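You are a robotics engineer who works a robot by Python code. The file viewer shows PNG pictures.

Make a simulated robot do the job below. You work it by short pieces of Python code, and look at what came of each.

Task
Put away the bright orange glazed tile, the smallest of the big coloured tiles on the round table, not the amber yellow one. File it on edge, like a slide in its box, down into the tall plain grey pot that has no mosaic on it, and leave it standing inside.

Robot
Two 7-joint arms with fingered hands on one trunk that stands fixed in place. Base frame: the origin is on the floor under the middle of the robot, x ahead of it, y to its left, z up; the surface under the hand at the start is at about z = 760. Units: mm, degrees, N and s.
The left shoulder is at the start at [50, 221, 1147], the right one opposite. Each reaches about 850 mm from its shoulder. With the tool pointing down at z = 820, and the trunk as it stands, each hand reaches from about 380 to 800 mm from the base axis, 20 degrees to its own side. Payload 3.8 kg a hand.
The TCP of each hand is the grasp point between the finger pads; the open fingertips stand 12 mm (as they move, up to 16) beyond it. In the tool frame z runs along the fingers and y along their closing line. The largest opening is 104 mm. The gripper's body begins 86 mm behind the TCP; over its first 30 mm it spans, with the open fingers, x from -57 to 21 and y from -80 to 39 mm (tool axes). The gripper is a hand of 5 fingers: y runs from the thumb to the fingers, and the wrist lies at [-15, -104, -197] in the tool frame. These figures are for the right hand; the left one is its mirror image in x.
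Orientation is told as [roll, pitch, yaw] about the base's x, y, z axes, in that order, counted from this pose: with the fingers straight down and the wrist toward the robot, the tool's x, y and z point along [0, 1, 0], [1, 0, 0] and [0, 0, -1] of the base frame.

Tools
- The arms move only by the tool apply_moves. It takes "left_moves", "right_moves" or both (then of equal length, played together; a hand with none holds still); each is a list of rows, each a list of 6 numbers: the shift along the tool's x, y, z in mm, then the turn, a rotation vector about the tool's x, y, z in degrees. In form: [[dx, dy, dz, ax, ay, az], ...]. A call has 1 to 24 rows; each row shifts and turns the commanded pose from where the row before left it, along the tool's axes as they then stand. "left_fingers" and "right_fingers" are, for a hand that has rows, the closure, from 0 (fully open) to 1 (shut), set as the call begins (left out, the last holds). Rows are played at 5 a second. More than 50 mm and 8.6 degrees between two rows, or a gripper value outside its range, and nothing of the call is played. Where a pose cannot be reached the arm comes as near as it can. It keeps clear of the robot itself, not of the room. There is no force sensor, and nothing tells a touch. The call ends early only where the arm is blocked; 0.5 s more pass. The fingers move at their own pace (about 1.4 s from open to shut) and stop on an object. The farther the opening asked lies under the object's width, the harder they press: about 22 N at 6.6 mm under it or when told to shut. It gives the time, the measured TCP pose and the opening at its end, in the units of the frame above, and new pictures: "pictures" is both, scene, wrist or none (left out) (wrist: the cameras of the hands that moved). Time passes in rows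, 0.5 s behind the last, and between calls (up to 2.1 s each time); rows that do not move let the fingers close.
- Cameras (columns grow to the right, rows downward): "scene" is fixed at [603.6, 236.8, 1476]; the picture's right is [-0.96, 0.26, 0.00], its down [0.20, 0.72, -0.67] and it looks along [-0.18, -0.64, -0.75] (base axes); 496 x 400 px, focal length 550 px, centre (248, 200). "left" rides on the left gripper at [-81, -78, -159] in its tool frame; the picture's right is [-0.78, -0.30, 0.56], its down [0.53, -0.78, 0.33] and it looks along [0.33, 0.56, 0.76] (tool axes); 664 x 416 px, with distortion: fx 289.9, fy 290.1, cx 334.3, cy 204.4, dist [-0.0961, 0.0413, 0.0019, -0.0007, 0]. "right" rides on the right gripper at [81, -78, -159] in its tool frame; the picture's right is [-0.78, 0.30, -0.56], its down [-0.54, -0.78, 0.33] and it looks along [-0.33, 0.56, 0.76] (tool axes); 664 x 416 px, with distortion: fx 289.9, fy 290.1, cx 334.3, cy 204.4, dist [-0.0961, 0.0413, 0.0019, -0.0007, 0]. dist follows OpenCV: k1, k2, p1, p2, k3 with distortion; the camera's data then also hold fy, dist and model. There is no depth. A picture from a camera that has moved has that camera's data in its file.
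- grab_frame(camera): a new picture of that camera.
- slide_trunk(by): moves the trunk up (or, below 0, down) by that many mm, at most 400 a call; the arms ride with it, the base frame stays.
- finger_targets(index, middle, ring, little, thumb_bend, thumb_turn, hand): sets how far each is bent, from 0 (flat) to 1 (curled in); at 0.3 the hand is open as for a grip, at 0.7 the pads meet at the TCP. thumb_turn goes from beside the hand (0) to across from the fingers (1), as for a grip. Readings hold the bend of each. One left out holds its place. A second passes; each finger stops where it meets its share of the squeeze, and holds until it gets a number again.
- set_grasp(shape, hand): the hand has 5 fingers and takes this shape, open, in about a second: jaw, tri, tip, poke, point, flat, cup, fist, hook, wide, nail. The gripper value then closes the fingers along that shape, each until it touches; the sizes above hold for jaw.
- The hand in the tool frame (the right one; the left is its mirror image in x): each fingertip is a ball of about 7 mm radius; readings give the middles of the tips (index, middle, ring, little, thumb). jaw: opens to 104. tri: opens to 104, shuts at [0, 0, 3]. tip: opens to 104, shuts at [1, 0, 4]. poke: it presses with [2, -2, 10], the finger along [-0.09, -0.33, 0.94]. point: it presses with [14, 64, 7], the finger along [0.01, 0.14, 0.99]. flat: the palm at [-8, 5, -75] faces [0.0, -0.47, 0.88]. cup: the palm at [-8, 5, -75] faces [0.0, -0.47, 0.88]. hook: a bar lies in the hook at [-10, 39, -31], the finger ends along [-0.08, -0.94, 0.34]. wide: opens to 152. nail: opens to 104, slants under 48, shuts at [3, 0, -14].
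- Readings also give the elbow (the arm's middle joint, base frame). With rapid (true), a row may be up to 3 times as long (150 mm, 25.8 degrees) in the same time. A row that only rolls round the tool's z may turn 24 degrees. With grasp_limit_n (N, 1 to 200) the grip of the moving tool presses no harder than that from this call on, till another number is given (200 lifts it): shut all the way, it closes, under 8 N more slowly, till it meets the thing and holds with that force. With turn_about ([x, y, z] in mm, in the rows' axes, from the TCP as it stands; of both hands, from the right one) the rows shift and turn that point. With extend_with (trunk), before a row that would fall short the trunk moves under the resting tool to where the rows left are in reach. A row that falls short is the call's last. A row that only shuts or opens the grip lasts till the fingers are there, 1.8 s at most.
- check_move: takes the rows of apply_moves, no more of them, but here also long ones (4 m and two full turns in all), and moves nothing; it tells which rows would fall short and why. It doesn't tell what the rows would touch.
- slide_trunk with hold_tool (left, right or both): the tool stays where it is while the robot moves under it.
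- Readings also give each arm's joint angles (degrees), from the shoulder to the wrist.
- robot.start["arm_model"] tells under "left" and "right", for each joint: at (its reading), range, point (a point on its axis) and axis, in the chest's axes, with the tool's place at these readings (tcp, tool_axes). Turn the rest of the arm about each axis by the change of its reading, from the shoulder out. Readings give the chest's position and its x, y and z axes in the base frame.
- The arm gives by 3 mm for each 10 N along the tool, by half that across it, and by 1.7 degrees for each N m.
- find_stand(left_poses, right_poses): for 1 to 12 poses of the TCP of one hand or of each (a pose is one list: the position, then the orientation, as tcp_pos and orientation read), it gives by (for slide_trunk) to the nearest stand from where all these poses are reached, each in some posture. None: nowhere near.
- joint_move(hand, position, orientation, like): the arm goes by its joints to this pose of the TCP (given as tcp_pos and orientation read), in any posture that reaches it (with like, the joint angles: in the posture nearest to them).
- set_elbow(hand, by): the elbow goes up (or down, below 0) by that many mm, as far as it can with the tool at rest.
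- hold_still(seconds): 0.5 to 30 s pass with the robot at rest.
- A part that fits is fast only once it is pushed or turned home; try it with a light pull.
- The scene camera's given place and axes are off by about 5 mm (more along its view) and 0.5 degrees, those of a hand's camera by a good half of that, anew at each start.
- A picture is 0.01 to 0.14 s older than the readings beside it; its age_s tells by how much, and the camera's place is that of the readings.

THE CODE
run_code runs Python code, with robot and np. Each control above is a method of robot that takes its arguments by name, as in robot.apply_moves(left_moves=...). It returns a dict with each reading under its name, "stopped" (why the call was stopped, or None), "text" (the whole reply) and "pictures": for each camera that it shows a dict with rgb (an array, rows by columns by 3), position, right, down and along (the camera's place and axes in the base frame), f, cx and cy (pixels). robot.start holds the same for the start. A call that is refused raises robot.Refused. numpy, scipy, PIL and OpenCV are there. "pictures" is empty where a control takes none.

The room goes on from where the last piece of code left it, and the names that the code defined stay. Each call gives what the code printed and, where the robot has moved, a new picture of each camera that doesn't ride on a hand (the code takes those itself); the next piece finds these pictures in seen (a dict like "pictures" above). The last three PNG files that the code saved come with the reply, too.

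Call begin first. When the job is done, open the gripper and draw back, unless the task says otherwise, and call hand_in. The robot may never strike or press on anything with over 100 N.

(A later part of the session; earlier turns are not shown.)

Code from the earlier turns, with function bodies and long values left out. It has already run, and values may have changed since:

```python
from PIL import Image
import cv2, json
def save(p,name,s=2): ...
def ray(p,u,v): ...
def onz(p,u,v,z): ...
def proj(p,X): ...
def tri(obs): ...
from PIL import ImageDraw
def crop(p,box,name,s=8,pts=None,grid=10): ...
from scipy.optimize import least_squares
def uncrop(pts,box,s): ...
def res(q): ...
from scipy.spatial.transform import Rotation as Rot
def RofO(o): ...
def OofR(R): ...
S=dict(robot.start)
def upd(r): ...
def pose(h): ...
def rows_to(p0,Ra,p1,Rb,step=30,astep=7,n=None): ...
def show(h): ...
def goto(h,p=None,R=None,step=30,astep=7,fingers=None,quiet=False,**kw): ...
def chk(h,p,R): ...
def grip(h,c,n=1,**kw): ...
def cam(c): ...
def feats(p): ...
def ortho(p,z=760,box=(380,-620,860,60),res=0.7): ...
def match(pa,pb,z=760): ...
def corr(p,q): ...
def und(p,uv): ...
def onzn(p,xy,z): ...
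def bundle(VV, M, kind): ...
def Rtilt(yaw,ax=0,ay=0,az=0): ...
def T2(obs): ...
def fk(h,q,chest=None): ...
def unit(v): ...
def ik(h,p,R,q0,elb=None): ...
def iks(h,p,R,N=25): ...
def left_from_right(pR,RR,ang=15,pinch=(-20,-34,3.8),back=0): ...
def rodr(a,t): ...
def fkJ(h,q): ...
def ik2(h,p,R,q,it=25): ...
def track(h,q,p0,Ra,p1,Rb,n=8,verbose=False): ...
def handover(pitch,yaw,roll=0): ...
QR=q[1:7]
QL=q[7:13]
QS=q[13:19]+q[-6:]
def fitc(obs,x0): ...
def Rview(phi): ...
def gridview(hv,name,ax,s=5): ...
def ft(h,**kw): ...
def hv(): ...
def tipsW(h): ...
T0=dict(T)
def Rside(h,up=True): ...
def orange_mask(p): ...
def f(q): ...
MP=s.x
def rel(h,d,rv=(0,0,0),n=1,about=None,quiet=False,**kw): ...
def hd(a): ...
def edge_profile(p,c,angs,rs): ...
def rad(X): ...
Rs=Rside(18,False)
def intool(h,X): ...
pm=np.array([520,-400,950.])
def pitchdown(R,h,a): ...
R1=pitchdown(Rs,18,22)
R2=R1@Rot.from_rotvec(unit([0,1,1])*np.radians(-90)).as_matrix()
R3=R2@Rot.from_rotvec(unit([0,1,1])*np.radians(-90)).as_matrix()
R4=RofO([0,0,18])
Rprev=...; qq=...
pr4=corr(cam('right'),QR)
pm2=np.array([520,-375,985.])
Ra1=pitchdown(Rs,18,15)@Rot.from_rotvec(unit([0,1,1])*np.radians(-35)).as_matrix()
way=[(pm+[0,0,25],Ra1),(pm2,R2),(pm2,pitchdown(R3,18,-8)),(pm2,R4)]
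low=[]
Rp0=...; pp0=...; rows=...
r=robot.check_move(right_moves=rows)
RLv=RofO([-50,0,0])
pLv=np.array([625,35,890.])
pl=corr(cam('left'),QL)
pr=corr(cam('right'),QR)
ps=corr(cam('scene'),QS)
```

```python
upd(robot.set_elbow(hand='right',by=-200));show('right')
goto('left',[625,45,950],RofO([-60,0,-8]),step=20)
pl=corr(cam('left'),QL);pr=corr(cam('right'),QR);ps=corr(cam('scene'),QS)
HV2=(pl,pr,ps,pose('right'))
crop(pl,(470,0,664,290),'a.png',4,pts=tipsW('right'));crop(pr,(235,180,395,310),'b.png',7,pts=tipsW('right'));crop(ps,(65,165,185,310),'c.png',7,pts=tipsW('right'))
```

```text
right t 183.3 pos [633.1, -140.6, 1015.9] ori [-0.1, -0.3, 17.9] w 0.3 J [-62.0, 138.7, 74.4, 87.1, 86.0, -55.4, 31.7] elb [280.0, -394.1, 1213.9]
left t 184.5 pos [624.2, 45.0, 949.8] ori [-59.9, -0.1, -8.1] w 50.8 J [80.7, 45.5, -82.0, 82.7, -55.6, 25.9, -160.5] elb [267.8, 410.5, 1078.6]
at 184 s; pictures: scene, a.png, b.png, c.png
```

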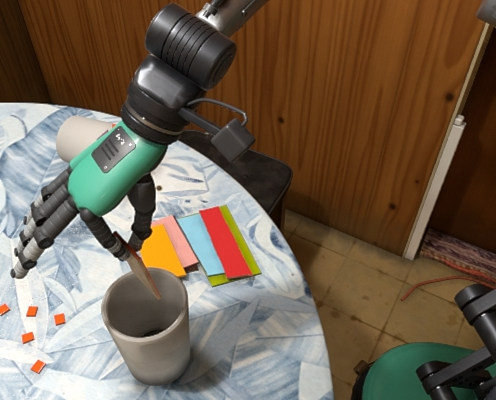

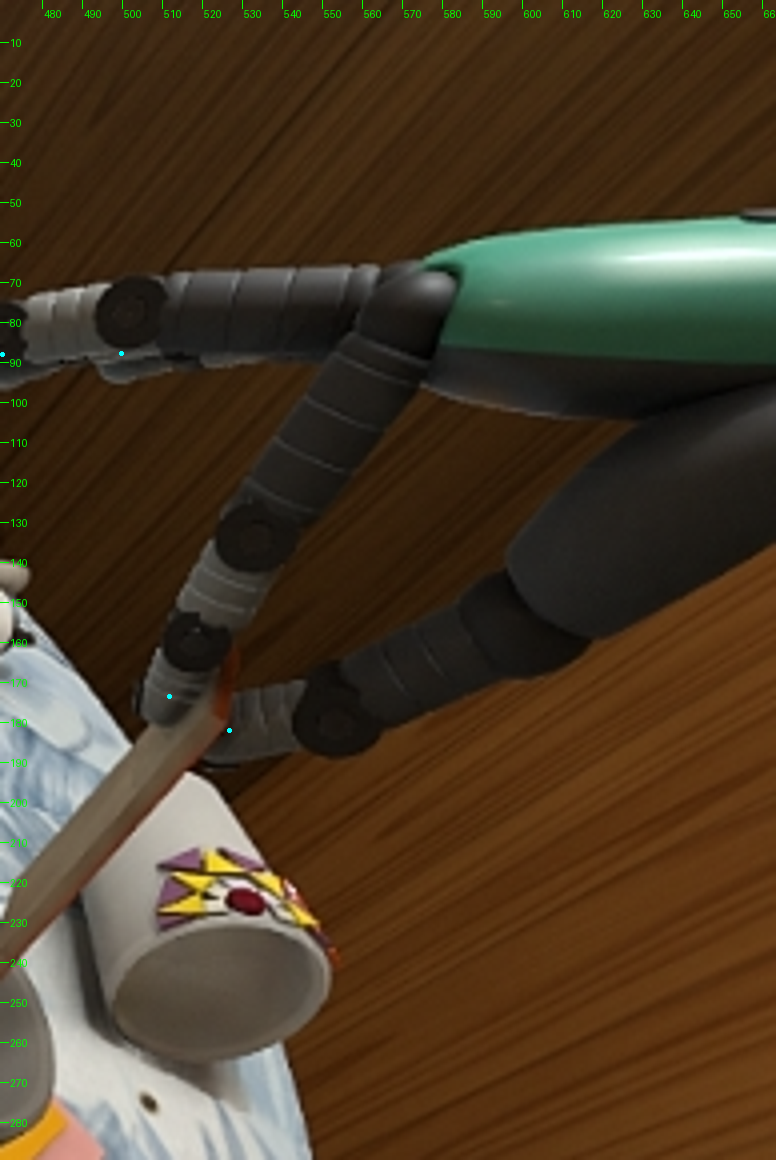

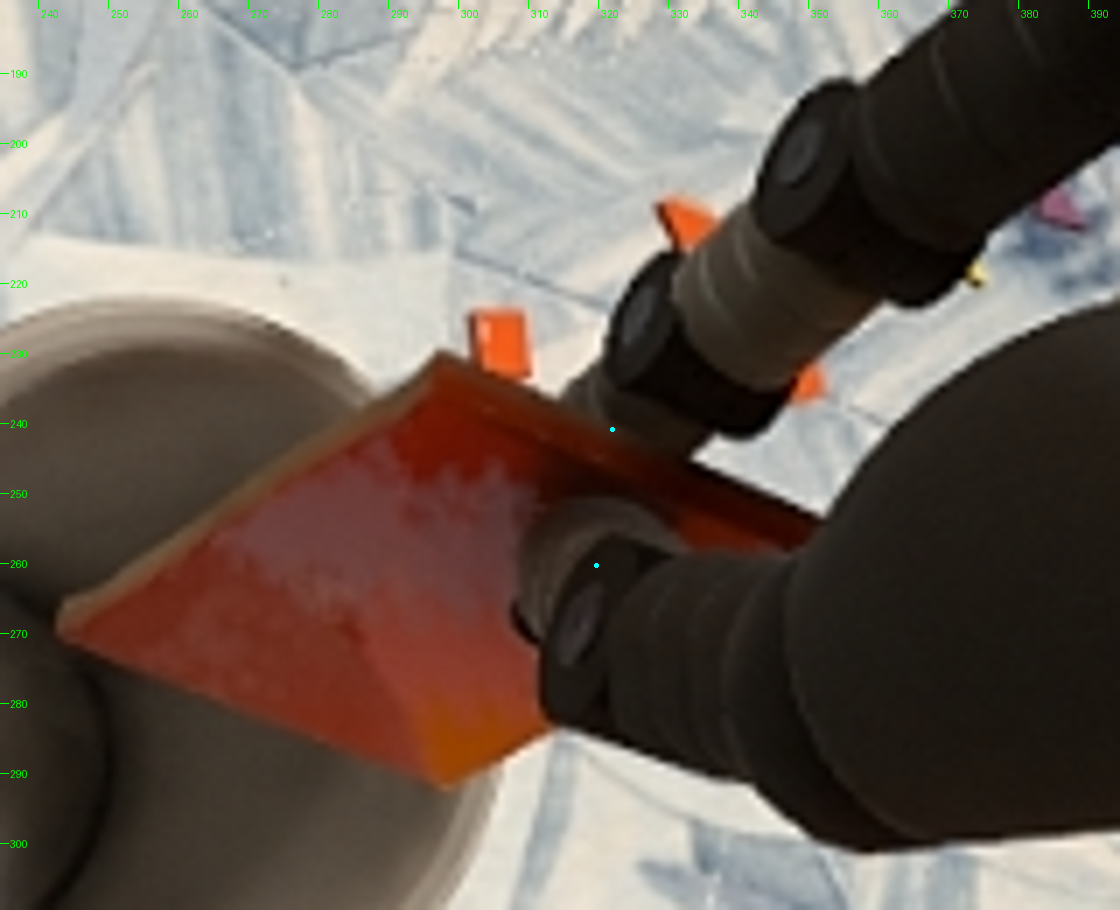

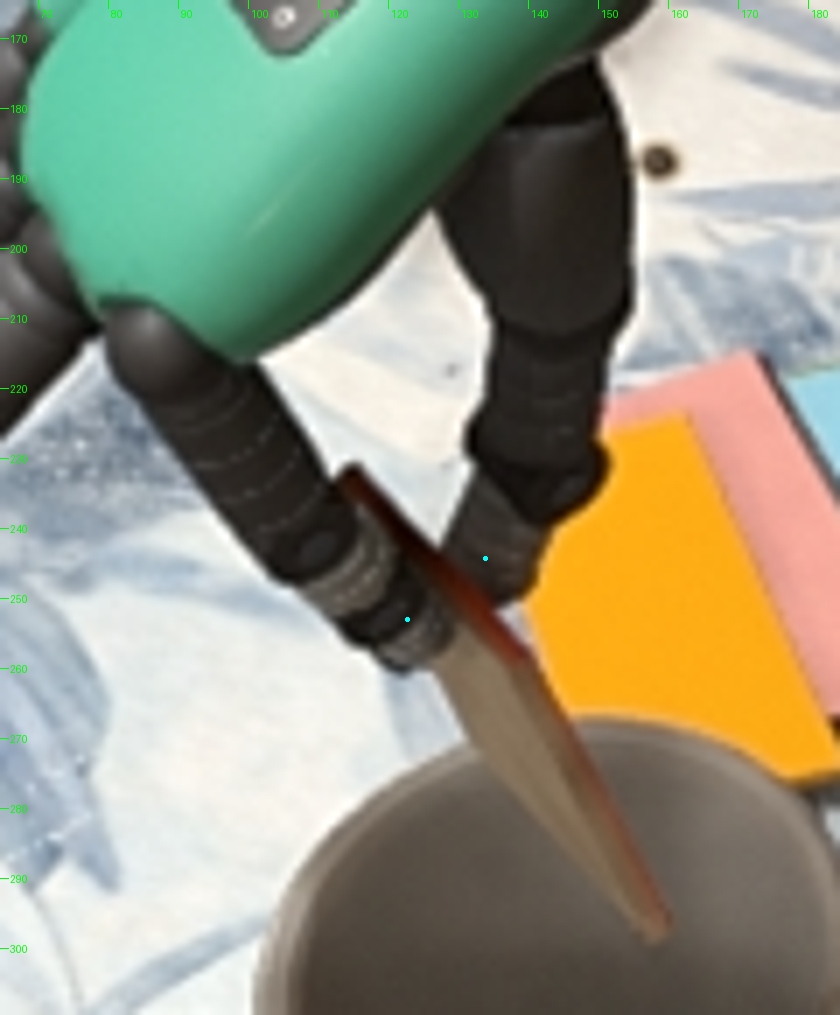

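```python
pl,pr,ps,(ph0,Rh0)=HV2
def L_(c):return (pl,*uncrop([c],(470,0),4)[0])
def R_c(c):return (pr,*uncrop([c],(235,180),7)[0])
def S_(c):return (ps,*uncrop([c],(65,165),7)[0])
def tt(obs):
    X,e=tri(obs);return Rh0.T@(X-ph0),e
print('A',tt([L_((226,718)),R_c((437,387)),S_((533,662))]))
print('D',tt([R_c((57,634)),S_((672,928))]))
print('idx PIP cap',tt([L_((253,538)),R_c((797,152)),S_((316,546))]))
print('idx DIP cap',tt([L_((196,640)),R_c((637,322))]))
print('th IP cap',tt([L_((337,720)),R_c((578,626)),S_((570,492))]))
# tile template in its own plane, from first measurement
ex=unit(T0['B']-T0['A']);nz=unit(np.cross(T0['C']-T0['A'],T0['B']-T0['D']));ex=unit(ex-nz*(ex@nz));ey=np.cross(nz,ex)
TPL=np.array([[(T0[k]-T0['A'])@ex,(T0[k]-T0['A'])@ey,0] for k in 'ABCD']);print(TPL)
def fit_tile(obs,X0,extra=None):
    X0=np.array(X0,float);c=TPL.mean(0);rot,_=Rot.align_vectors(X0-X0.mean(0),TPL-c)
    def X(q):return (Rot.from_rotvec(q[3:])*rot).apply(TPL-c)+X0.mean(0)+q[:3]
    def f(q):
        W=X(q);return np.concatenate([proj(p,W['ABCD'.index(k)])[0]-[u,v] for k,(p,u,v) in obs]+[q*[.02,.02,.02,.5,.5,.5]])
    s=least_squares(f,np.zeros(6));print('res',np.round(s.fun[:-6],1));return X(s.x)
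X0=ph0+np.array([[28,-4,-3],[-20,0,-5],[-26,-14,82],[30,-20,80]])@Rh0.T
W=fit_tile([('A',L_((226,718))),('A',R_c((437,387))),('A',S_((533,662))),('D',R_c((57,634))),('D',S_((672,928))),('C',R_c((446,792))),('B',S_((360,463))),('B',L_((238,655)))],X0)
TT=(W-ph0)@Rh0;print(TT)
nt=unit(np.cross(TT[2]-TT[0],TT[1]-TT[3]));print('normal',nt*100)
def toolgrid(p,p0,R,x0,name,box=None,s=5):
    ys=np.arange(-70,115,0.2);zs=np.arange(-110,95,0.2);Y,Z=np.meshgrid(ys,zs)
    pts=p0+np.stack([np.full(Y.size,x0),Y.ravel(),Z.ravel()],1)@R.T;uv=proj(p,pts).astype(np.float32)
    im=cv2.remap(p['rgb'],uv[:,0].reshape(Y.shape),uv[:,1].reshape(Y.shape),cv2.INTER_CUBIC)
    im=Image.fromarray((255*(im/255.)**0.6).astype(np.uint8));d=ImageDraw.Draw(im)
    for y in range(-70,115,10):d.line([((y+70)*5,0),((y+70)*5,1025)],fill=(0,200,255) if y else (255,255,0));d.text(((y+70)*5+2,0),str(y),fill=(255,255,0))
    for z in range(-110,95,10):d.line([(0,(z+110)*5),(925,(z+110)*5)],fill=(0,200,255) if z else (255,255,0));d.text((0,(z+110)*5+2),str(z),fill=(255,255,0))
    im.save(name)
toolgrid(pl,ph0,Rh0,6,'a.png');print('left cam in tool',Rh0.T@(pl['position']-ph0))
```

```text
A (array([29.2, -4.4, -5.7]), [1.2, 1.1, 1.5])
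D (array([ 30.7, -16.8,  78.7]), [0.1, 0.1])
idx PIP cap (array([ 16.5,  18.3, -33.5]), [0.5, 0.3, 0.3])
idx DIP cap (array([13.9, 10.6, -9.8]), [1.1, 1.1])
th IP cap (array([ 12.1, -20.8, -15.3]), [1.1, 0.9, 0.7])
[[  0.    0.    0. ]
 [ 47.5  -0.    0. ]
 [ 50.2 -87.7   0. ]
 [ -6.3 -82.8   0. ]]
res [-0.7  1.8 -0.4 -0.6 -0.9 -1.4 -0.7 -0.5  0.4 -0.3  0.3 -0.  -0.7 -1.1
  0.2 -0.3]
[[ 28.4  -4.5  -4.9]
 [-18.7   1.4  -5.8]
 [-24.6 -10.8  80.9]
 [ 31.6 -17.1  77.1]]
normal [-12.  -98.2 -14.6]
left cam in tool [299.2  20.3 -85.1]
at 184 s; pictures: a.png
```

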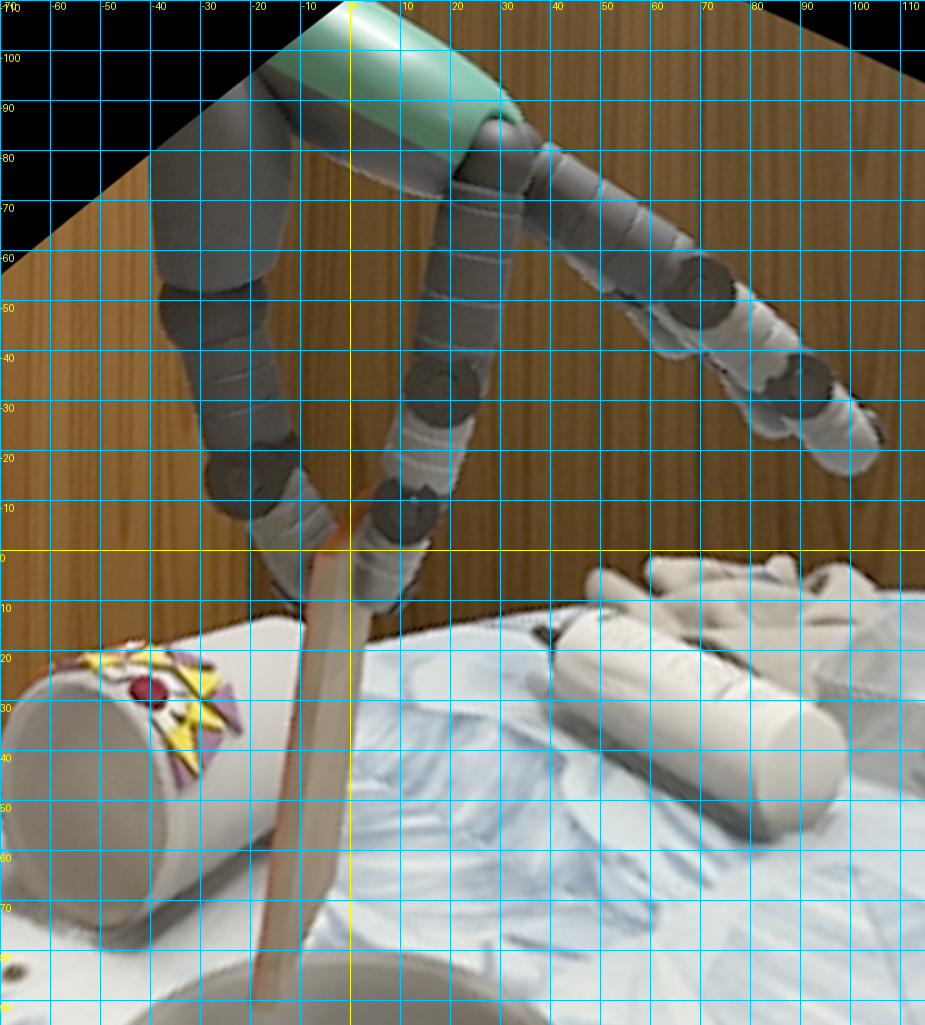

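```python
goto('right',[600,-220,1015],R4,step=18)
goto('right',[520,-390,960],R4,step=18)
for i in range(2):
    upd(robot.set_elbow(hand='right',by=-250));show('right')
print(S['right_bend'],S['right_fingertips'])
```

```text
right t 185.9 pos [601.7, -219.9, 1014.4] ori [-0.2, 0.1, 18.1] w 0.3 J [-51.9, 126.5, 62.6, 95.4, 92.1, -51.5, 24.6] elb [231.0, -439.9, 1224.1]
right t 188.7 pos [518.0, -389.4, 960.8] ori [-0.3, 0.2, 18.1] w 0.3 J [-46.5, 95.1, 55.5, 104.1, 92.6, -53.0, 0.2] elb [103.8, -510.7, 1160.9]
right t 189.7 pos [517.2, -390.8, 959.4] ori [0.2, 0.1, 18.0] w 0.3 J [-46.2, 94.6, 56.3, 104.2, 93.1, -53.8, 0.0] elb [103.0, -511.5, 1153.4]
right t 190.8 pos [517.7, -390.9, 959.8] ori [0.2, 0.1, 18.0] w 0.3 J [-45.8, 94.4, 56.9, 104.3, 93.2, -54.5, 0.1] elb [101.2, -508.3, 1148.0]
[0.68, 0.0, 0.03, 0.02, 0.73, 0.99] [[6.4, 6.0, 4.5], [-11.0, 105.9, -18.5], [-32.0, 95.2, -22.2], [-52.8, 75.1, -35.9], [4.0, -8.4, 2.2]]
at 191 s; pictures: scene
```

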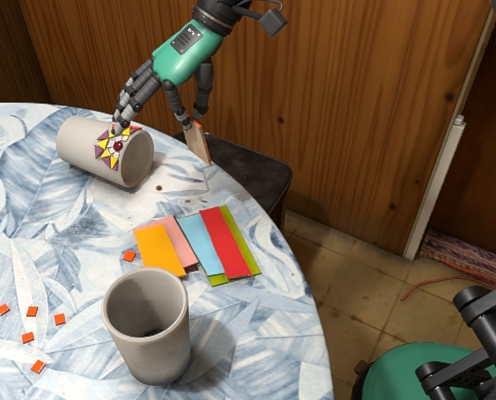

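```python
pj=np.array([520,-385,1020.]);goto('right',pj,R4,step=18)
qa=np.array(S['right_joint angles']);pj2=np.array([530,-350,1020.])
cands=iks('right',pj2,R4,20)
qb=ik2('right',pj2,R4,[30,55,-5,100,75,-70,0])[0];print(qb)
for s in np.linspace(0,1,7):
    a,b,J,pts=fkJ('right',qa+(qb-qa)*s);print(np.round(a),'tile end',np.round(a+b@[0,-14,80]),'elb',np.round(pts[3]))
```

```text
right t 192.0 pos [519.6, -384.3, 1019.8] ori [0.2, 0.1, 18.0] w 0.3 J [-39.3, 97.2, 56.7, 102.4, 96.4, -60.6, 0.7] elb [108.3, -508.5, 1174.0]
40 [111.  80. -92. 104.  90. -63.   7.] [ 130. -505. 1159.]
14 [  45.   43.    2.  104.   55. -101.   -4.] [ 201. -422.  988.]
7 [ -5. 135.  -1. 104. -38.  29. 165.] [ 130. -428. 1336.]
0 [ -7. 147.  -8. 104.  -9.  25. 143.] [ 143. -385. 1368.]
0 [ 75. -21.  51. 104. 149. 115. 112.] [ 317. -141. 1047.]
0 [ -6. 130.   3. 104. -49.  32. 172.] [ 125. -446. 1317.]
0 [ -6. 130.   3. 104. -49.  32. 172.] [ 125. -446. 1317.]
0 [ -7. 147.  -8. 104.  -9.  25. 143.] [ 143. -385. 1368.]
[ 53.1  69.1 -23.3 104.3  76.7 -78.9   5.5]
[ 519. -387. 1020.] tile end [ 506. -391.  940.] elb [ 108. -509. 1171.]
[ 504. -424. 1021.] tile end [ 490. -428.  941.] elb [  88. -513. 1158.]
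[ 494. -442. 1016.] tile end [ 479. -444.  936.] elb [  77. -515. 1138.]
[ 492. -441. 1008.] tile end [ 477. -441.  928.] elb [  79. -513. 1115.]
[ 499. -422. 1003.] tile end [ 484. -421.  923.] elb [  94. -509. 1094.]
[ 513. -390. 1006.] tile end [ 499. -390.  926.] elb [ 119. -501. 1081.]
[ 530. -350. 1020.] tile end [ 517. -354.  940.] elb [ 152. -491. 1079.]
at 192 s; pictures: scene
```

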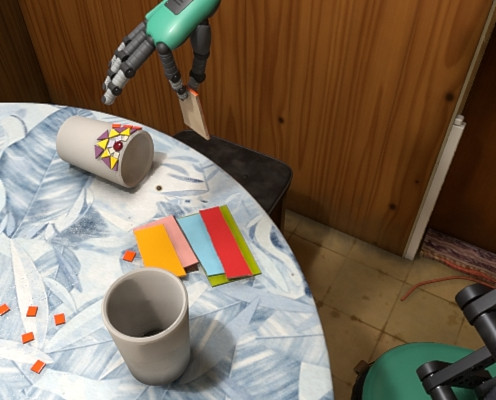

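```python
upd(robot.joint_move(hand='right',position=pj2.tolist(),orientation=OofR(R4).tolist(),like=qb.tolist()));show('right')
print(S['right_bend'],S['right_fingertips'])
goto('right',[600,-240,1015],R4,step=18)
pr=corr(cam('right'),QR);crop(pr,(235,180,395,310),'b.png',7,pts=pose('right')[0]+TT@pose('right')[1].T)
ims=[]
grip('left',0.9,grasp_limit_n=12);ims.append(cam('left')['rgb'][140:320,240:380])
grip('left',1.0,grasp_limit_n=12);upd(robot.hold_still(seconds=2));print(S['left_fingertips']);ims.append(cam('left')['rgb'][140:320,240:380])
ft('left',thumb_bend=0.66);ims.append(cam('left')['rgb'][140:320,240:380])
upd(robot.hold_still(seconds=2));print(S['left_bend'],S['left_fingertips']);ims.append(cam('left')['rgb'][140:320,240:380])
ft('left',thumb_bend=0.62);ims.append(cam('left')['rgb'][140:320,240:380])
ft('left',index=0.68);ims.append(cam('left')['rgb'][140:320,240:380])
Image.fromarray(np.vstack([np.hstack(ims[:3]),np.hstack(ims[3:])])).resize((1260,1080),Image.BICUBIC).save('a.png')
```

```text
right t 195.3 pos [530.4, -351.1, 1019.8] ori [0.3, 0.1, 17.8] w 0.3 J [51.4, 68.3, -21.1, 104.1, 76.1, -79.7, 5.3] elb [151.6, -487.0, 1074.4]
[0.68, 0.0, 0.03, 0.02, 0.73, 0.99] [[6.4, 6.0, 4.5], [-11.0, 105.9, -18.5], [-32.0, 95.2, -22.2], [-52.8, 75.1, -35.9], [4.0, -8.4, 2.2]]
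right t 197.4 pos [600.2, -237.5, 1014.2] ori [-0.3, 0.1, 18.3] w 0.3 J [67.4, 45.2, -35.2, 95.0, 59.0, -85.5, 12.4] elb [252.2, -416.1, 1052.0]
left w 9.8 bend [0.71, 0.95, 0.97, 0.97, 0.66, 1.0] tips [[-1.9, 5.2, 1.9], [9.5, -4.1, -49.9], [25.0, -8.4, -58.0], [36.8, -8.4, -64.2], [-1.3, -6.7, 0.6]]
left w 0.0 bend [0.7, 0.94, 0.96, 0.98, 0.7, 1.0] tips [[-4.4, 4.0, 3.9], [8.9, -4.2, -49.2], [25.1, -7.0, -57.0], [35.9, -8.4, -63.9], [-0.1, -4.7, 3.0]]
[[-3.0, 2.4, 4.0], [8.2, -2.3, -59.3], [25.2, -4.8, -64.4], [37.5, -5.5, -70.2], [1.1, -5.4, 3.3]]
{'thumb_bend': 0.66} w 0.0 bend [0.74, 1.0, 1.0, 1.0, 0.65, 1.0] tips [[-4.3, -7.8, 0.0], [8.2, -2.3, -59.3], [25.2, -4.8, -64.4], [37.5, -5.5, -70.2], [2.4, -17.0, 2.5]]
[0.74, 1.0, 1.0, 1.0, 0.64, 1.0] [[-4.3, -7.8, 0.0], [8.2, -2.3, -59.3], [25.2, -4.8, -64.4], [37.5, -5.5, -70.2], [2.4, -17.0, 2.5]]
{'thumb_bend': 0.62} w 0.0 bend [0.75, 1.0, 1.0, 1.0, 0.62, 1.0] tips [[-3.6, -10.5, -1.6], [8.2, -2.3, -59.3], [25.2, -4.8, -64.4], [37.5, -5.5, -70.2], [2.7, -19.7, 2.7]]
{'index': 0.68} w 4.0 bend [0.72, 1.0, 1.0, 1.0, 0.62, 1.0] tips [[-4.6, -0.8, 0.9], [8.2, -2.3, -59.3], [25.2, -4.8, -64.4], [37.5, -5.5, -70.2], [2.2, -17.4, 2.0]]
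at 207 s; pictures: scene, b.png, a.png
```

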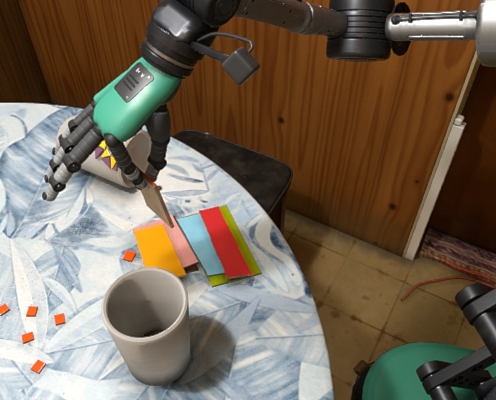

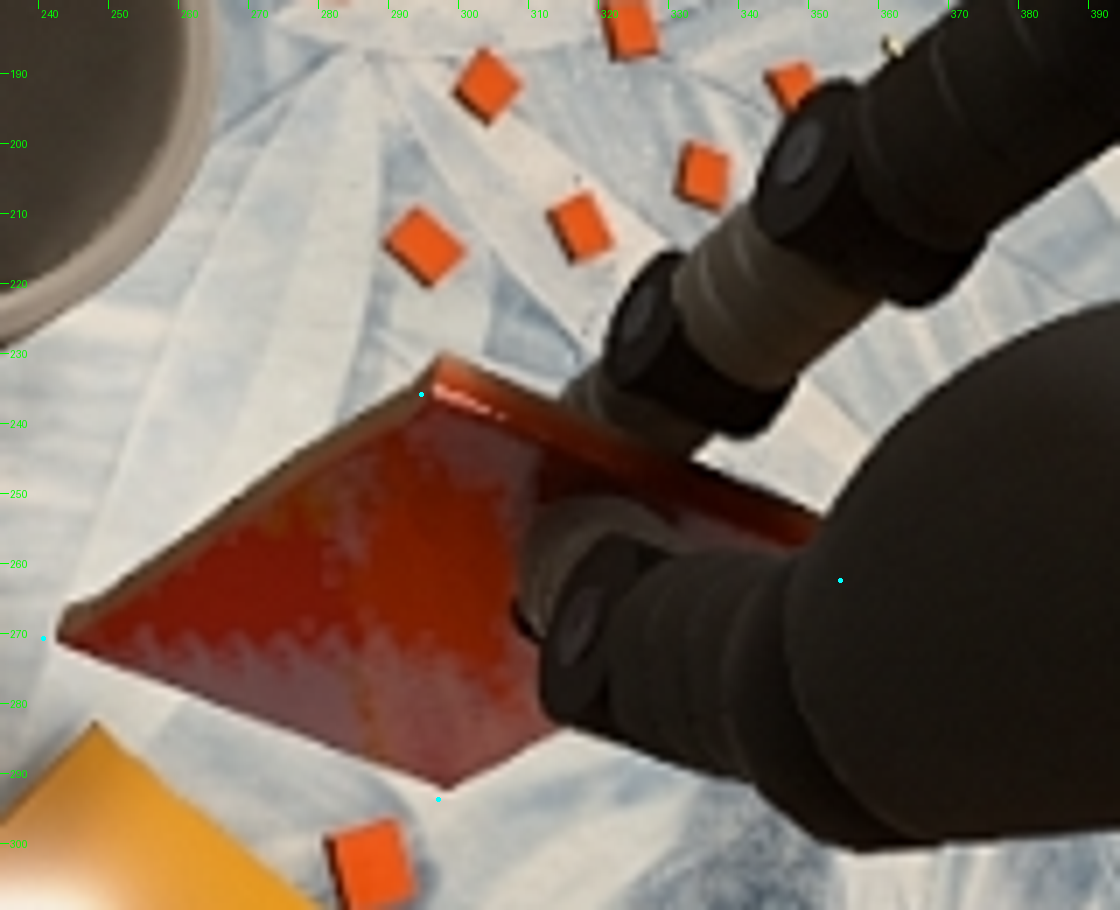

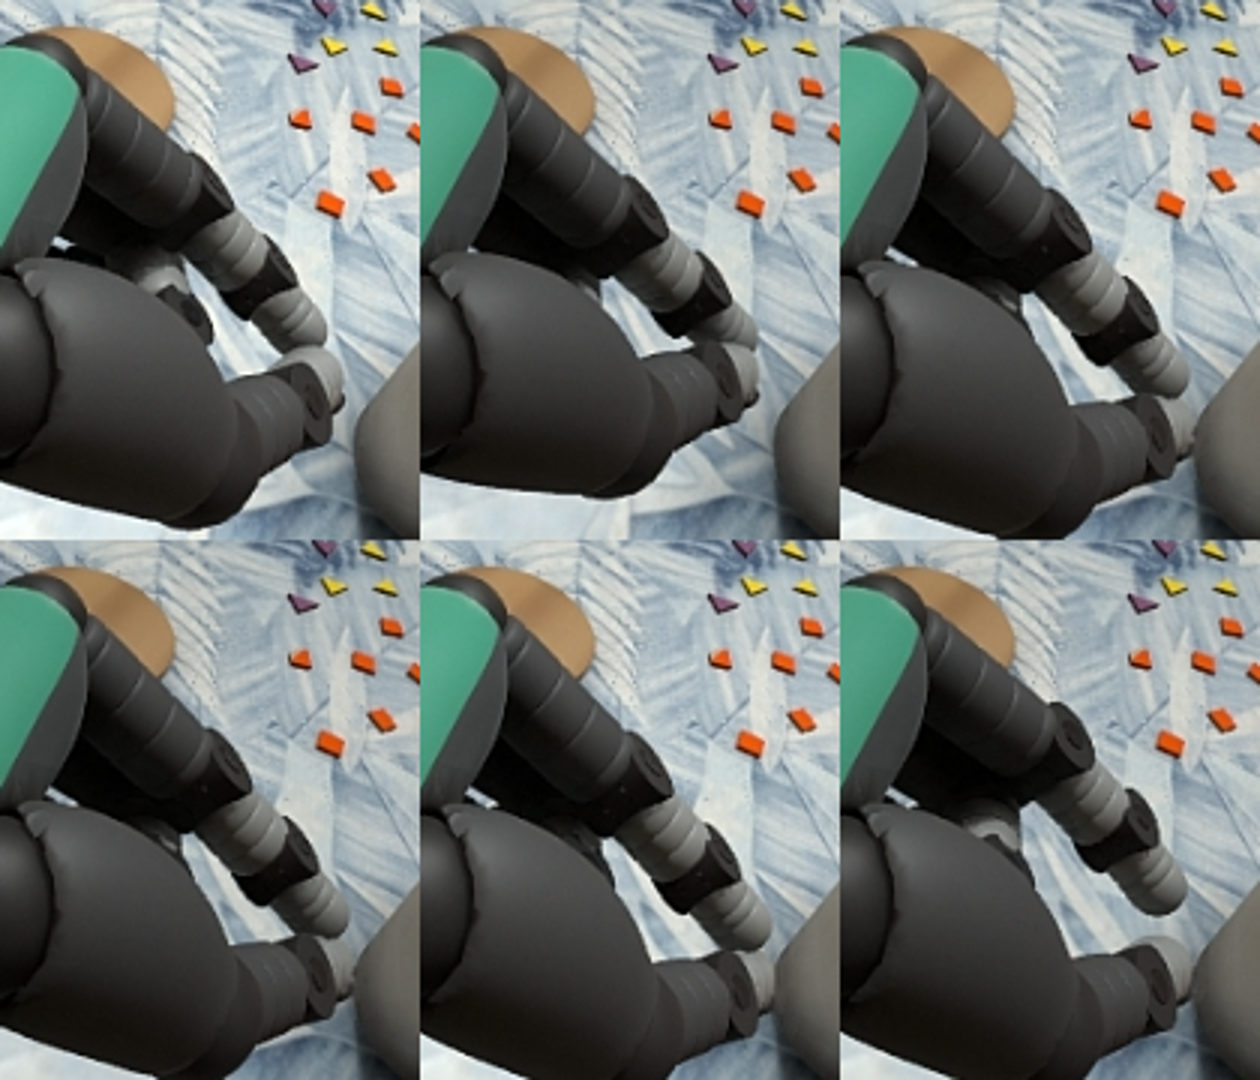

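```python
grip('left',0.8);grip('left',1.0,grasp_limit_n=12);upd(robot.hold_still(seconds=2));print(S['left_fingertips'])
for i in range(12):
    upd(robot.finger_targets(hand='left',middle=0,ring=0,little=0))
    if max(S['left_bend'][1:4])<0.04:break
print(i,S['left_bend'],S['left_fingertips'])
ims=[cam('left')['rgb'][140:320,240:380]]
for b in [0.67,0.64,0.61,0.58,0.55]:
    ft('left',index=b);upd(robot.hold_still(seconds=0.7));print('    ',S['left_bend'],S['left_fingertips'][0],S['left_fingertips'][4]);ims.append(cam('left')['rgb'][140:320,240:380])
Image.fromarray(np.vstack([np.hstack(ims[:3]),np.hstack(ims[3:])])).resize((1260,1080),Image.BICUBIC).save('a.png')
```

```text
left w 22.5 bend [0.61, 0.93, 0.96, 0.96, 0.61, 1.0] tips [[-1.0, 17.8, 4.0], [8.6, -4.1, -48.3], [25.0, -6.2, -55.6], [35.2, -7.7, -62.2], [-0.5, -19.1, 3.0]]
left w 0.0 bend [0.69, 0.93, 0.95, 0.96, 0.7, 1.0] tips [[-0.8, 4.7, 4.4], [8.8, -4.2, -47.5], [25.8, -7.0, -54.9], [35.2, -7.7, -62.2], [-0.1, -7.1, 2.9]]
[[-1.2, 2.6, 3.7], [8.2, -4.5, -50.5], [24.4, -6.7, -57.8], [35.8, -7.8, -64.3], [-0.3, -6.0, 2.8]]
8 [0.69, 0.03, 0.0, 0.0, 0.83, 1.0] [[-1.7, 3.1, 3.6], [10.8, 102.1, -16.9], [33.0, 97.6, -24.3], [53.1, 78.2, -37.7], [2.3, -5.0, 2.8]]
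{'index': 0.67} w 0.3 bend [0.56, 0.03, 0.0, 0.0, 0.89, 1.0] tips [[-5.6, 18.8, 6.8], [10.8, 102.1, -16.9], [33.0, 97.6, -24.3], [52.8, 77.5, -36.7], [-0.8, 7.6, -1.0]]
     [0.54, 0.03, 0.0, 0.0, 0.33, 0.85] [-6.1, 19.7, 8.4] [-0.8, 7.6, -1.0]
{'index': 0.64} w 0.6 bend [0.54, 0.03, 0.0, 0.0, 0.33, 0.85] tips [[-6.1, 19.7, 8.4], [10.8, 102.1, -16.9], [33.0, 97.6, -24.3], [53.3, 78.7, -37.8], [-0.8, 7.6, -1.0]]
     [0.54, 0.03, 0.0, 0.0, 0.33, 0.85] [-6.1, 19.7, 8.4] [-0.8, 7.6, -1.0]
{'index': 0.61} w 0.6 bend [0.54, 0.03, 0.0, 0.0, 0.33, 0.85] tips [[-6.1, 19.7, 8.4], [10.8, 102.1, -16.9], [33.0, 97.6, -24.3], [53.3, 78.7, -37.8], [-0.8, 7.6, -1.0]]
     [0.54, 0.03, 0.0, 0.0, 0.33, 0.85] [-6.1, 19.7, 8.4] [-0.8, 7.6, -1.0]
{'index': 0.58} w 1.0 bend [0.54, 0.03, 0.0, 0.0, 0.33, 0.85] tips [[-6.1, 19.7, 8.4], [10.8, 102.1, -16.9], [33.0, 97.6, -24.3], [53.3, 78.7, -37.8], [-0.8, 7.6, -1.0]]
     [0.54, 0.03, 0.0, 0.0, 0.33, 0.85] [-6.1, 19.7, 8.4] [-0.8, 7.6, -1.0]
{'index': 0.55} w 0.8 bend [0.54, 0.03, 0.0, 0.0, 0.33, 0.85] tips [[-5.5, 20.9, 7.6], [10.8, 102.1, -16.9], [33.0, 97.6, -24.3], [53.3, 78.7, -37.8], [-0.8, 7.6, -1.0]]
     [0.54, 0.03, 0.0, 0.0, 0.33, 0.85] [-5.5, 20.9, 7.6] [-0.8, 7.6, -1.0]
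at 231 s; pictures: scene, a.png
```

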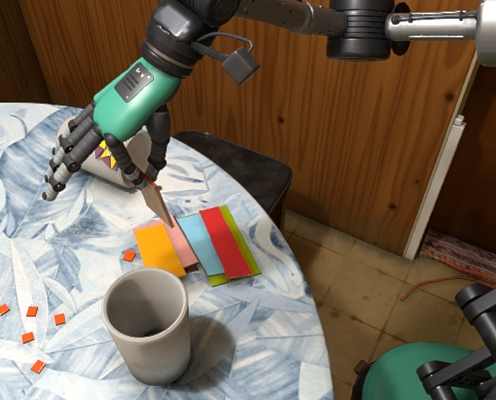

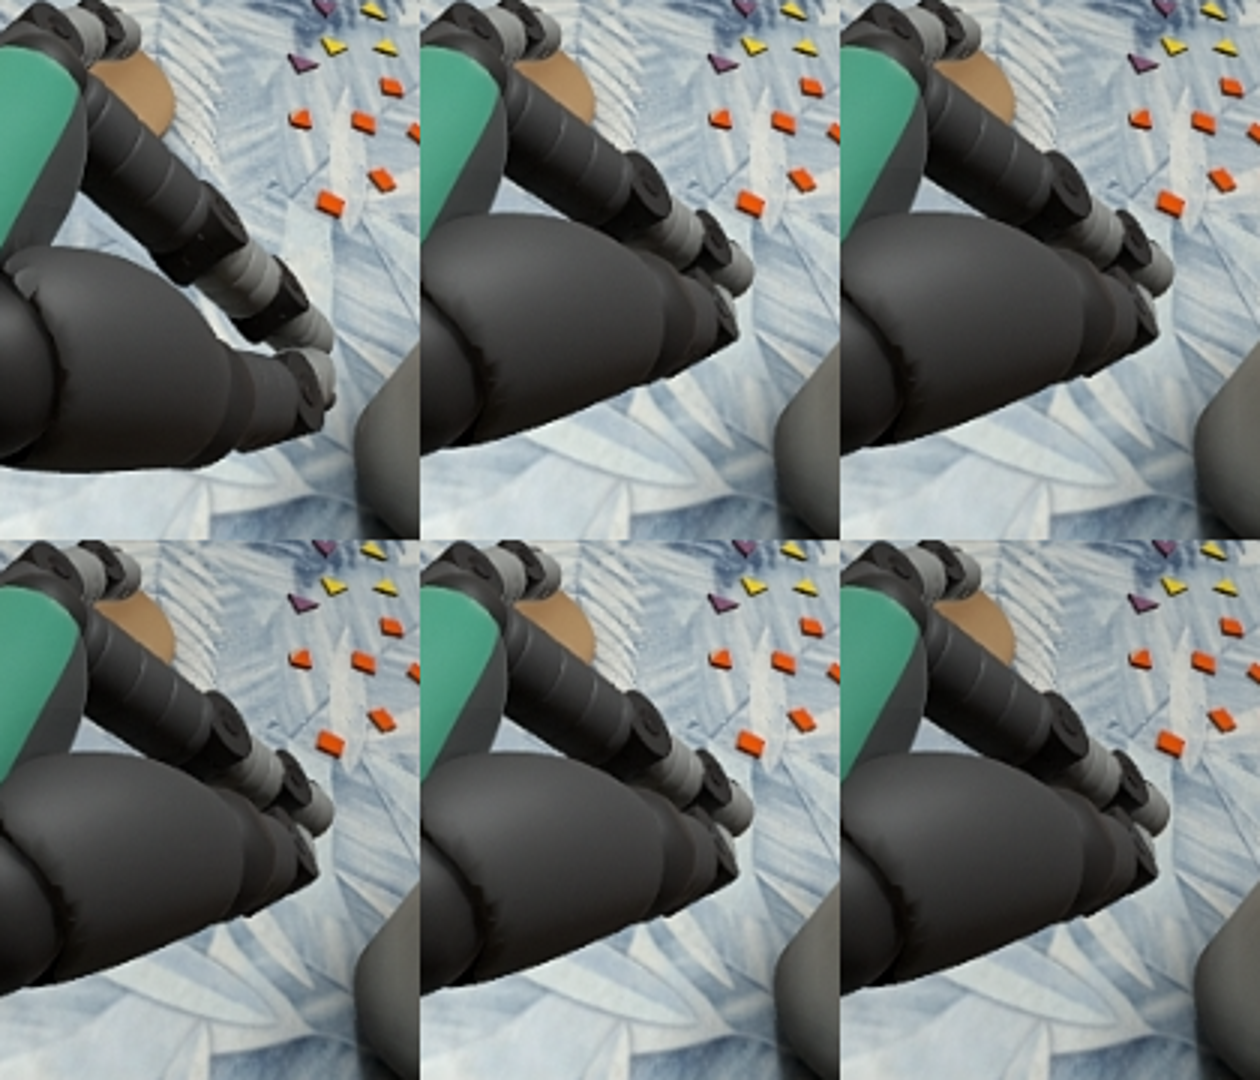

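```python
def reclose():
    upd(robot.set_grasp(shape='tip',hand='left'));upd(robot.hold_still(seconds=1));grip('left',0.8);grip('left',1.0,grasp_limit_n=12);upd(robot.hold_still(seconds=2))
    for i in range(12):
        upd(robot.finger_targets(hand='left',middle=0,ring=0,little=0))
        if max(S['left_bend'][1:4])<0.04:break
    st()
def st(h='left'):print('    ',S[h+'_width'],S[h+'_bend'],S[h+'_fingertips'][0],S[h+'_fingertips'][4])
def snap():return cam('left')['rgb'][140:320,240:380]
reclose();ims=[snap()]
upd(robot.apply_moves(left_moves=[[0]*6],grasp_limit_n=3));st();upd(robot.hold_still(seconds=1));st();ims.append(snap())
upd(robot.finger_targets(hand='left',index=0.67,thumb_bend=0.68));st();ims.append(snap())
for i in range(3):
    upd(robot.hold_still(seconds=0.7));st();ims.append(snap())
Image.fromarray(np.vstack([np.hstack(ims[:3]),np.hstack(ims[3:])])).resize((1260,1080),Image.BICUBIC).save('a.png')
st('right')
```

```text
left w 18.7 bend [0.63, 0.93, 0.95, 0.96, 0.63, 1.0] tips [[0.7, 15.5, 4.7], [8.4, -3.7, -47.8], [25.2, -7.2, -55.5], [36.6, -8.6, -62.7], [-0.1, -16.4, 3.4]]
left w 0.0 bend [0.69, 0.95, 0.96, 0.98, 0.7, 1.0] tips [[-2.5, 2.7, 3.6], [9.0, -3.2, -50.2], [24.6, -6.9, -57.0], [36.9, -8.0, -64.0], [-0.2, -6.3, 2.4]]
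     0.0 [0.7, 0.01, 0.01, 0.0, 0.79, 1.0] [-2.5, 2.3, 3.9] [3.3, -6.5, 2.6]
     0.0 [0.7, 0.0, 0.01, 0.0, 0.81, 1.0] [-2.5, 2.3, 3.9] [3.3, -6.5, 2.6]
     0.0 [0.7, 0.0, 0.03, 0.0, 0.82, 1.0] [-1.7, 2.0, 2.9] [3.3, -6.5, 2.6]
     3.7 [0.7, 0.0, 0.03, 0.0, 0.76, 1.0] [-1.9, 4.9, 4.6] [1.3, -11.9, 3.6]
     8.8 [0.7, 0.0, 0.03, 0.0, 0.34, 1.0] [-1.9, 6.9, 4.4] [2.4, -16.2, 4.0]
     13.8 [0.69, 0.0, 0.03, 0.0, 0.33, 1.0] [-2.4, 9.0, 4.7] [2.8, -20.5, 4.8]
     16.8 [0.68, 0.0, 0.03, 0.0, 0.32, 1.0] [-4.5, 10.0, 3.9] [2.8, -21.0, 4.3]
     0.3 [0.68, 0.0, 0.03, 0.02, 0.73, 0.99] [6.4, 6.0, 4.5] [3.9, -7.0, 3.0]
at 255 s; pictures: scene, a.png
```

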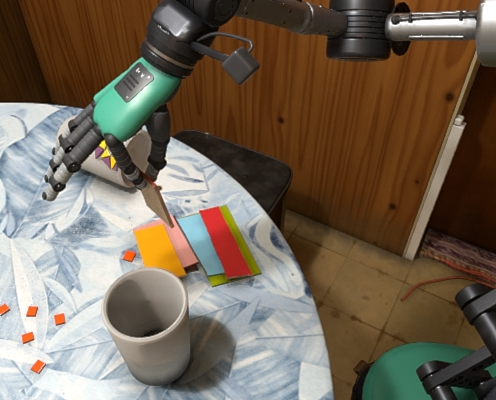

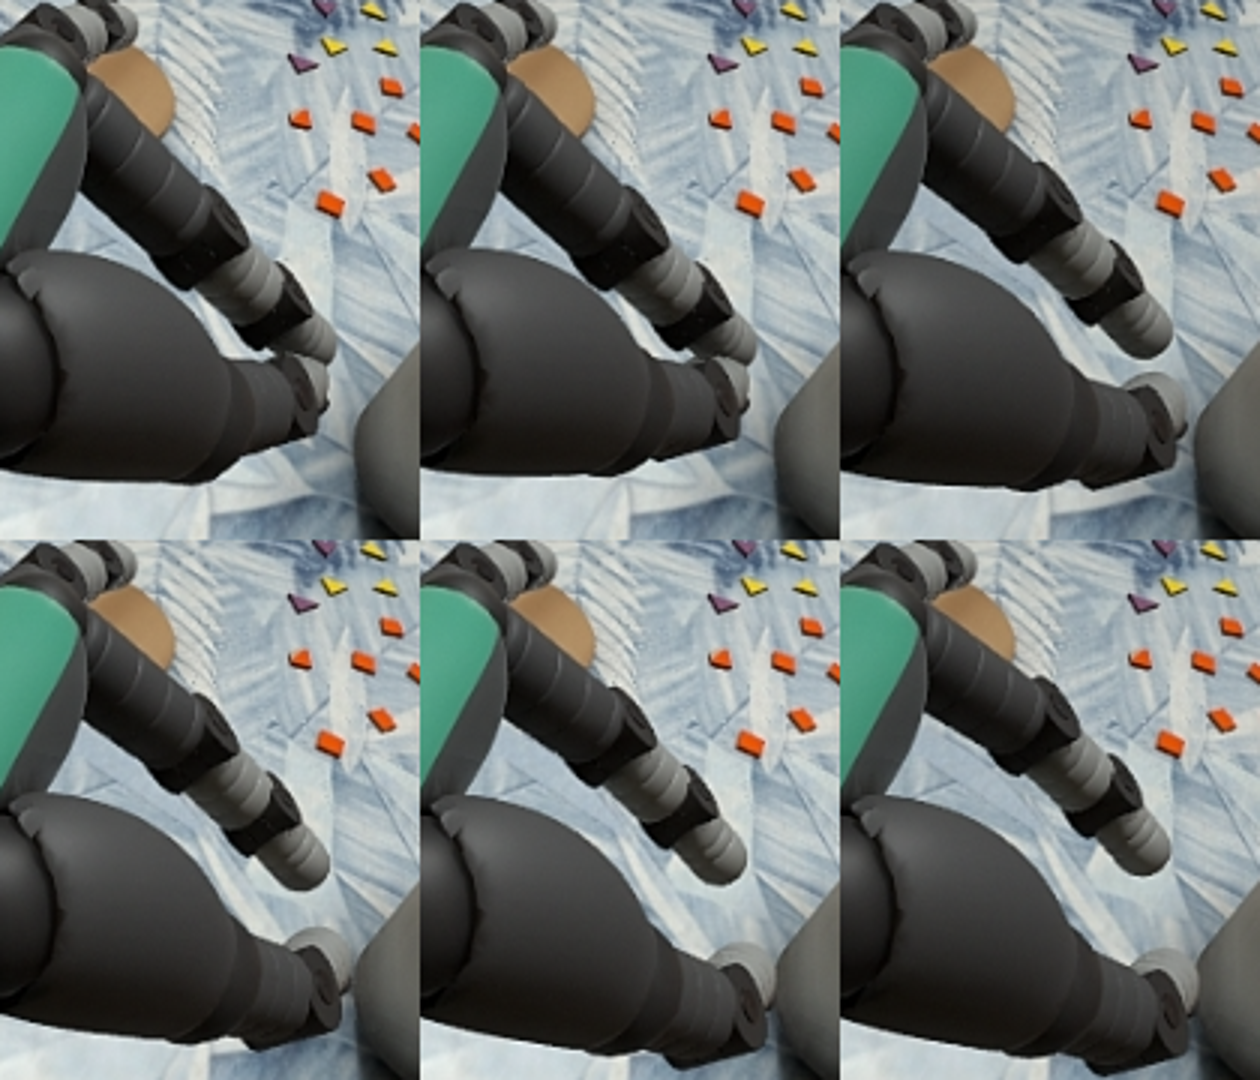

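```python
upd(robot.set_grasp(shape='tip',hand='left'));upd(robot.hold_still(seconds=1));grip('left',0.85)
POT=np.array([628.5,-135.2])
def tileframe(TT):
    nt=-unit(np.cross(TT[2]-TT[0],TT[1]-TT[3]))
    if nt[1]<0:nt=-nt
    t=unit(TT[3]-TT[2]);t=unit(t-nt*(t@nt));d=np.cross(t,nt)
    return np.stack([t,nt,d],1),(TT[2]+TT[3])/2+nt*2.15,(TT[0]+TT[1])/2+nt*2.15
Ft,bmid,tmid=tileframe(TT);print(Ft*100,bmid,tmid)
def handpose(Hn,lean,db,zb,Ft=Ft,bmid=bmid):
    nW=hd(Hn);tW=hd(Hn+90);dW=np.array([0,0,-1.]);a=np.radians(lean)
    d2=dW*np.cos(a)-nW*np.sin(a);n2=np.cross(d2,tW)
    R=np.stack([tW,n2,d2],1)@Ft.T
    return np.r_[POT,zb]+nW*db-R@bmid,R
CAP={'idx':[((11,29,-80),9),((8.5,18.3,-33.5),9),((7,10.6,-9.8),8.3),((6.4,6,4.5),7.3)],
'idxrel':[((11,29,-80),9),((8.5,25,-35),9),((7,16,-11),8.3),((6,7.5,4),7.3)],
'thumb':[((2,-26,-95),13),((2,-26,-65),14),((2,-27.5,-49),10.5),((3,-20.5,-15),10),((4,-8,2.5),8)],
'mid':[((-11,32,-79),9),((-11,73,-53),9),((-11,106,-19),7.5)],'ring':[((-31,29,-81),9),((-32,68,-55),9),((-32,95,-22),7.5)],'lit':[((-49,20,-84),9),((-51,55,-60),8.5),((-53,75,-36),7.5)]}
def dwall(X):
    r=np.hypot(*(X[:2]-POT));z=X[2];best=1e9
    for a,b in [((38.1,766),(45.5,904.5)),((45.5,904.5),(52,904.5)),((52,904.5),(44,760))]:
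        a=np.array(a);b=np.array(b);s=np.clip(((np.array([r,z])-a)@(b-a))/((b-a)@(b-a)),0,1);best=min(best,np.linalg.norm([r,z]-(a+s*(b-a))))
    return best
def clear(p,R):
    o={}
    for k,c in CAP.items():
        o[k]=round(min(dwall(p+R@(np.array(a)*(1-s)+np.array(b)*s))-(ra*(1-s)+rb*s) for (a,ra),(b,rb) in zip(c,c[1:]) for s in np.linspace(0,1,12)),1)
    o['tile']=round(min(dwall(p+R@(x+Ft[:,1]*e)) for x in TT for e in (0,4.3)),1)
    return {k:float(v) for k,v in o.items()}
for lean,db in [(4.5,8),(0,13.5),(-2,14),(-4,14),(-7.6,29.5-1.5),(-4,23)]:
    p_,R_=handpose(25,lean,db,766);print(lean,db,p_,OofR(R_),'top',round(((p_+R_@tmid)[:2]-POT)@hd(25)[:2],1),clear(p_,R_))
for zb in [800,830,860,900]:
    print(zb,clear(*handpose(25,-1,13.5,zb)))
```

```text
left w 16.6 bend [0.65, 0.93, 0.95, 0.96, 0.63, 1.0] tips [[-1.2, 12.8, 4.1], [8.9, -4.2, -47.2], [24.7, -7.1, -55.9], [36.3, -8.5, -61.7], [0.2, -15.9, 2.5]]
[[ 99.2  12.    5. ]
 [-11.1  98.2 -15.3]
 [ -6.7  14.6  98.7]] [  3.8 -11.8  79.3] [ 5.1  0.6 -5.1]
4.5 8 [ 641.  -129.1  846.1] [-3.4 -4.3 18.6] top 14.7 {'idx': -0.0, 'idxrel': -2.8, 'thumb': 13.1, 'mid': 5.8, 'ring': 9.0, 'lit': 13.2, 'tile': 8.0}
0 13.5 [ 640.2 -129.5  846.3] [-2.9 -8.8 18.5] top 13.5 {'idx': 5.4, 'idxrel': 0.9, 'thumb': 7.9, 'mid': 6.4, 'ring': 9.2, 'lit': 12.8, 'tile': 5.7}
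-2 14 [ 638.1 -130.5  846.2] [ -2.6 -10.8  18.5] top 11.0 {'idx': 9.5, 'idxrel': 4.5, 'thumb': 3.6, 'mid': 6.0, 'ring': 8.5, 'lit': 12.0, 'tile': 5.5}
-4 14 [ 635.6 -131.6  846. ] [ -2.4 -12.8  18.4] top 8.1 {'idx': 13.8, 'idxrel': 8.5, 'thumb': -1.3, 'mid': 5.6, 'ring': 7.8, 'lit': 11.2, 'tile': 5.5}
-7.6 28.0 [ 643.8 -127.8  845.5] [ -2.  -16.4  18.3] top 16.7 {'idx': 7.6, 'idxrel': 2.3, 'thumb': 2.7, 'mid': 8.9, 'ring': 10.6, 'lit': 13.0, 'tile': 0.4}
-4 23 [ 643.8 -127.8  846. ] [ -2.4 -12.8  18.4] top 17.1 {'idx': 5.4, 'idxrel': -0.2, 'thumb': 7.0, 'mid': 8.6, 'ring': 10.7, 'lit': 13.6, 'tile': 0.2}
800 {'idx': 11.8, 'idxrel': 7.0, 'thumb': 16.1, 'mid': 37.5, 'ring': 38.2, 'lit': 39.6, 'tile': 7.5}
830 {'idx': 18.2, 'idxrel': 16.2, 'thumb': 27.2, 'mid': 62.4, 'ring': 61.3, 'lit': 62.4, 'tile': 9.1}
860 {'idx': 33.7, 'idxrel': 33.6, 'thumb': 42.0, 'mid': 87.2, 'ring': 84.6, 'lit': 88.3, 'tile': 10.7}
900 {'idx': 69.2, 'idxrel': 69.5, 'thumb': 73.5, 'mid': 120.9, 'ring': 119.4, 'lit': 125.5, 'tile': 12.9}
at 259 s; pictures: scene
```

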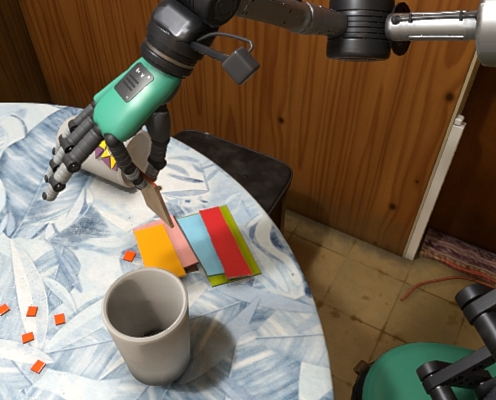

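```python
goto('left',[640,70,1000],RofO([-30,0,-8]),step=25)
pA,RA=handpose(25,-0.2,10.5,766);print(pA,OofR(RA),clear(pA,RA))
phov=pA+[0,0,162]
goto('right',phov,RA,step=15,astep=3)
print(robot.check_move(right_moves=rows_to(*pose('right'),pA,RA,n=10))['text'][:120])
def circ(r,z,n=36):return np.array([[POT[0]+r*np.cos(a),POT[1]+r*np.sin(a),z] for a in np.linspace(0,2*np.pi,n,endpoint=False)])
def tileW():
    p0,R=pose('right');return p0+TT@R.T
pr=corr(cam('right'),QR);crop(pr,(180,190,360,370),'a.png',6,pts=np.vstack([circ(52.1,903.2),circ(45.5,904.9),circ(38.1,766),tileW()]),grid=0)
pl=corr(cam('left'),QL);save(pl,'b.png',2)
```

```text
left t 260.8 pos [640.4, 68.7, 999.6] ori [-29.7, 0.1, -8.0] w 17.6 J [107.8, 41.0, -100.0, 83.6, -82.9, 41.0, -135.7] elb [288.3, 389.3, 1177.2]
[ 637.3 -130.9  846.3] [-2.8 -9.  18.5] {'idx': 8.6, 'idxrel': 4.2, 'thumb': 4.6, 'mid': 5.2, 'ring': 7.9, 'lit': 11.8, 'tile': 7.1}
right t 262.9 pos [637.4, -132.1, 1007.4] ori [-2.9, -9.2, 18.5] w 0.3 J [69.3, 33.9, -43.2, 95.3, 44.2, -77.8, 22.3] elb [281.5, -366.2, 1036.1]
every row is in reach
right fingertips at the last pose, as now bent (base frame): [[641.0, -123.0, 842.0], [736.0, -109
at 263 s; pictures: scene, a.png, b.png
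```

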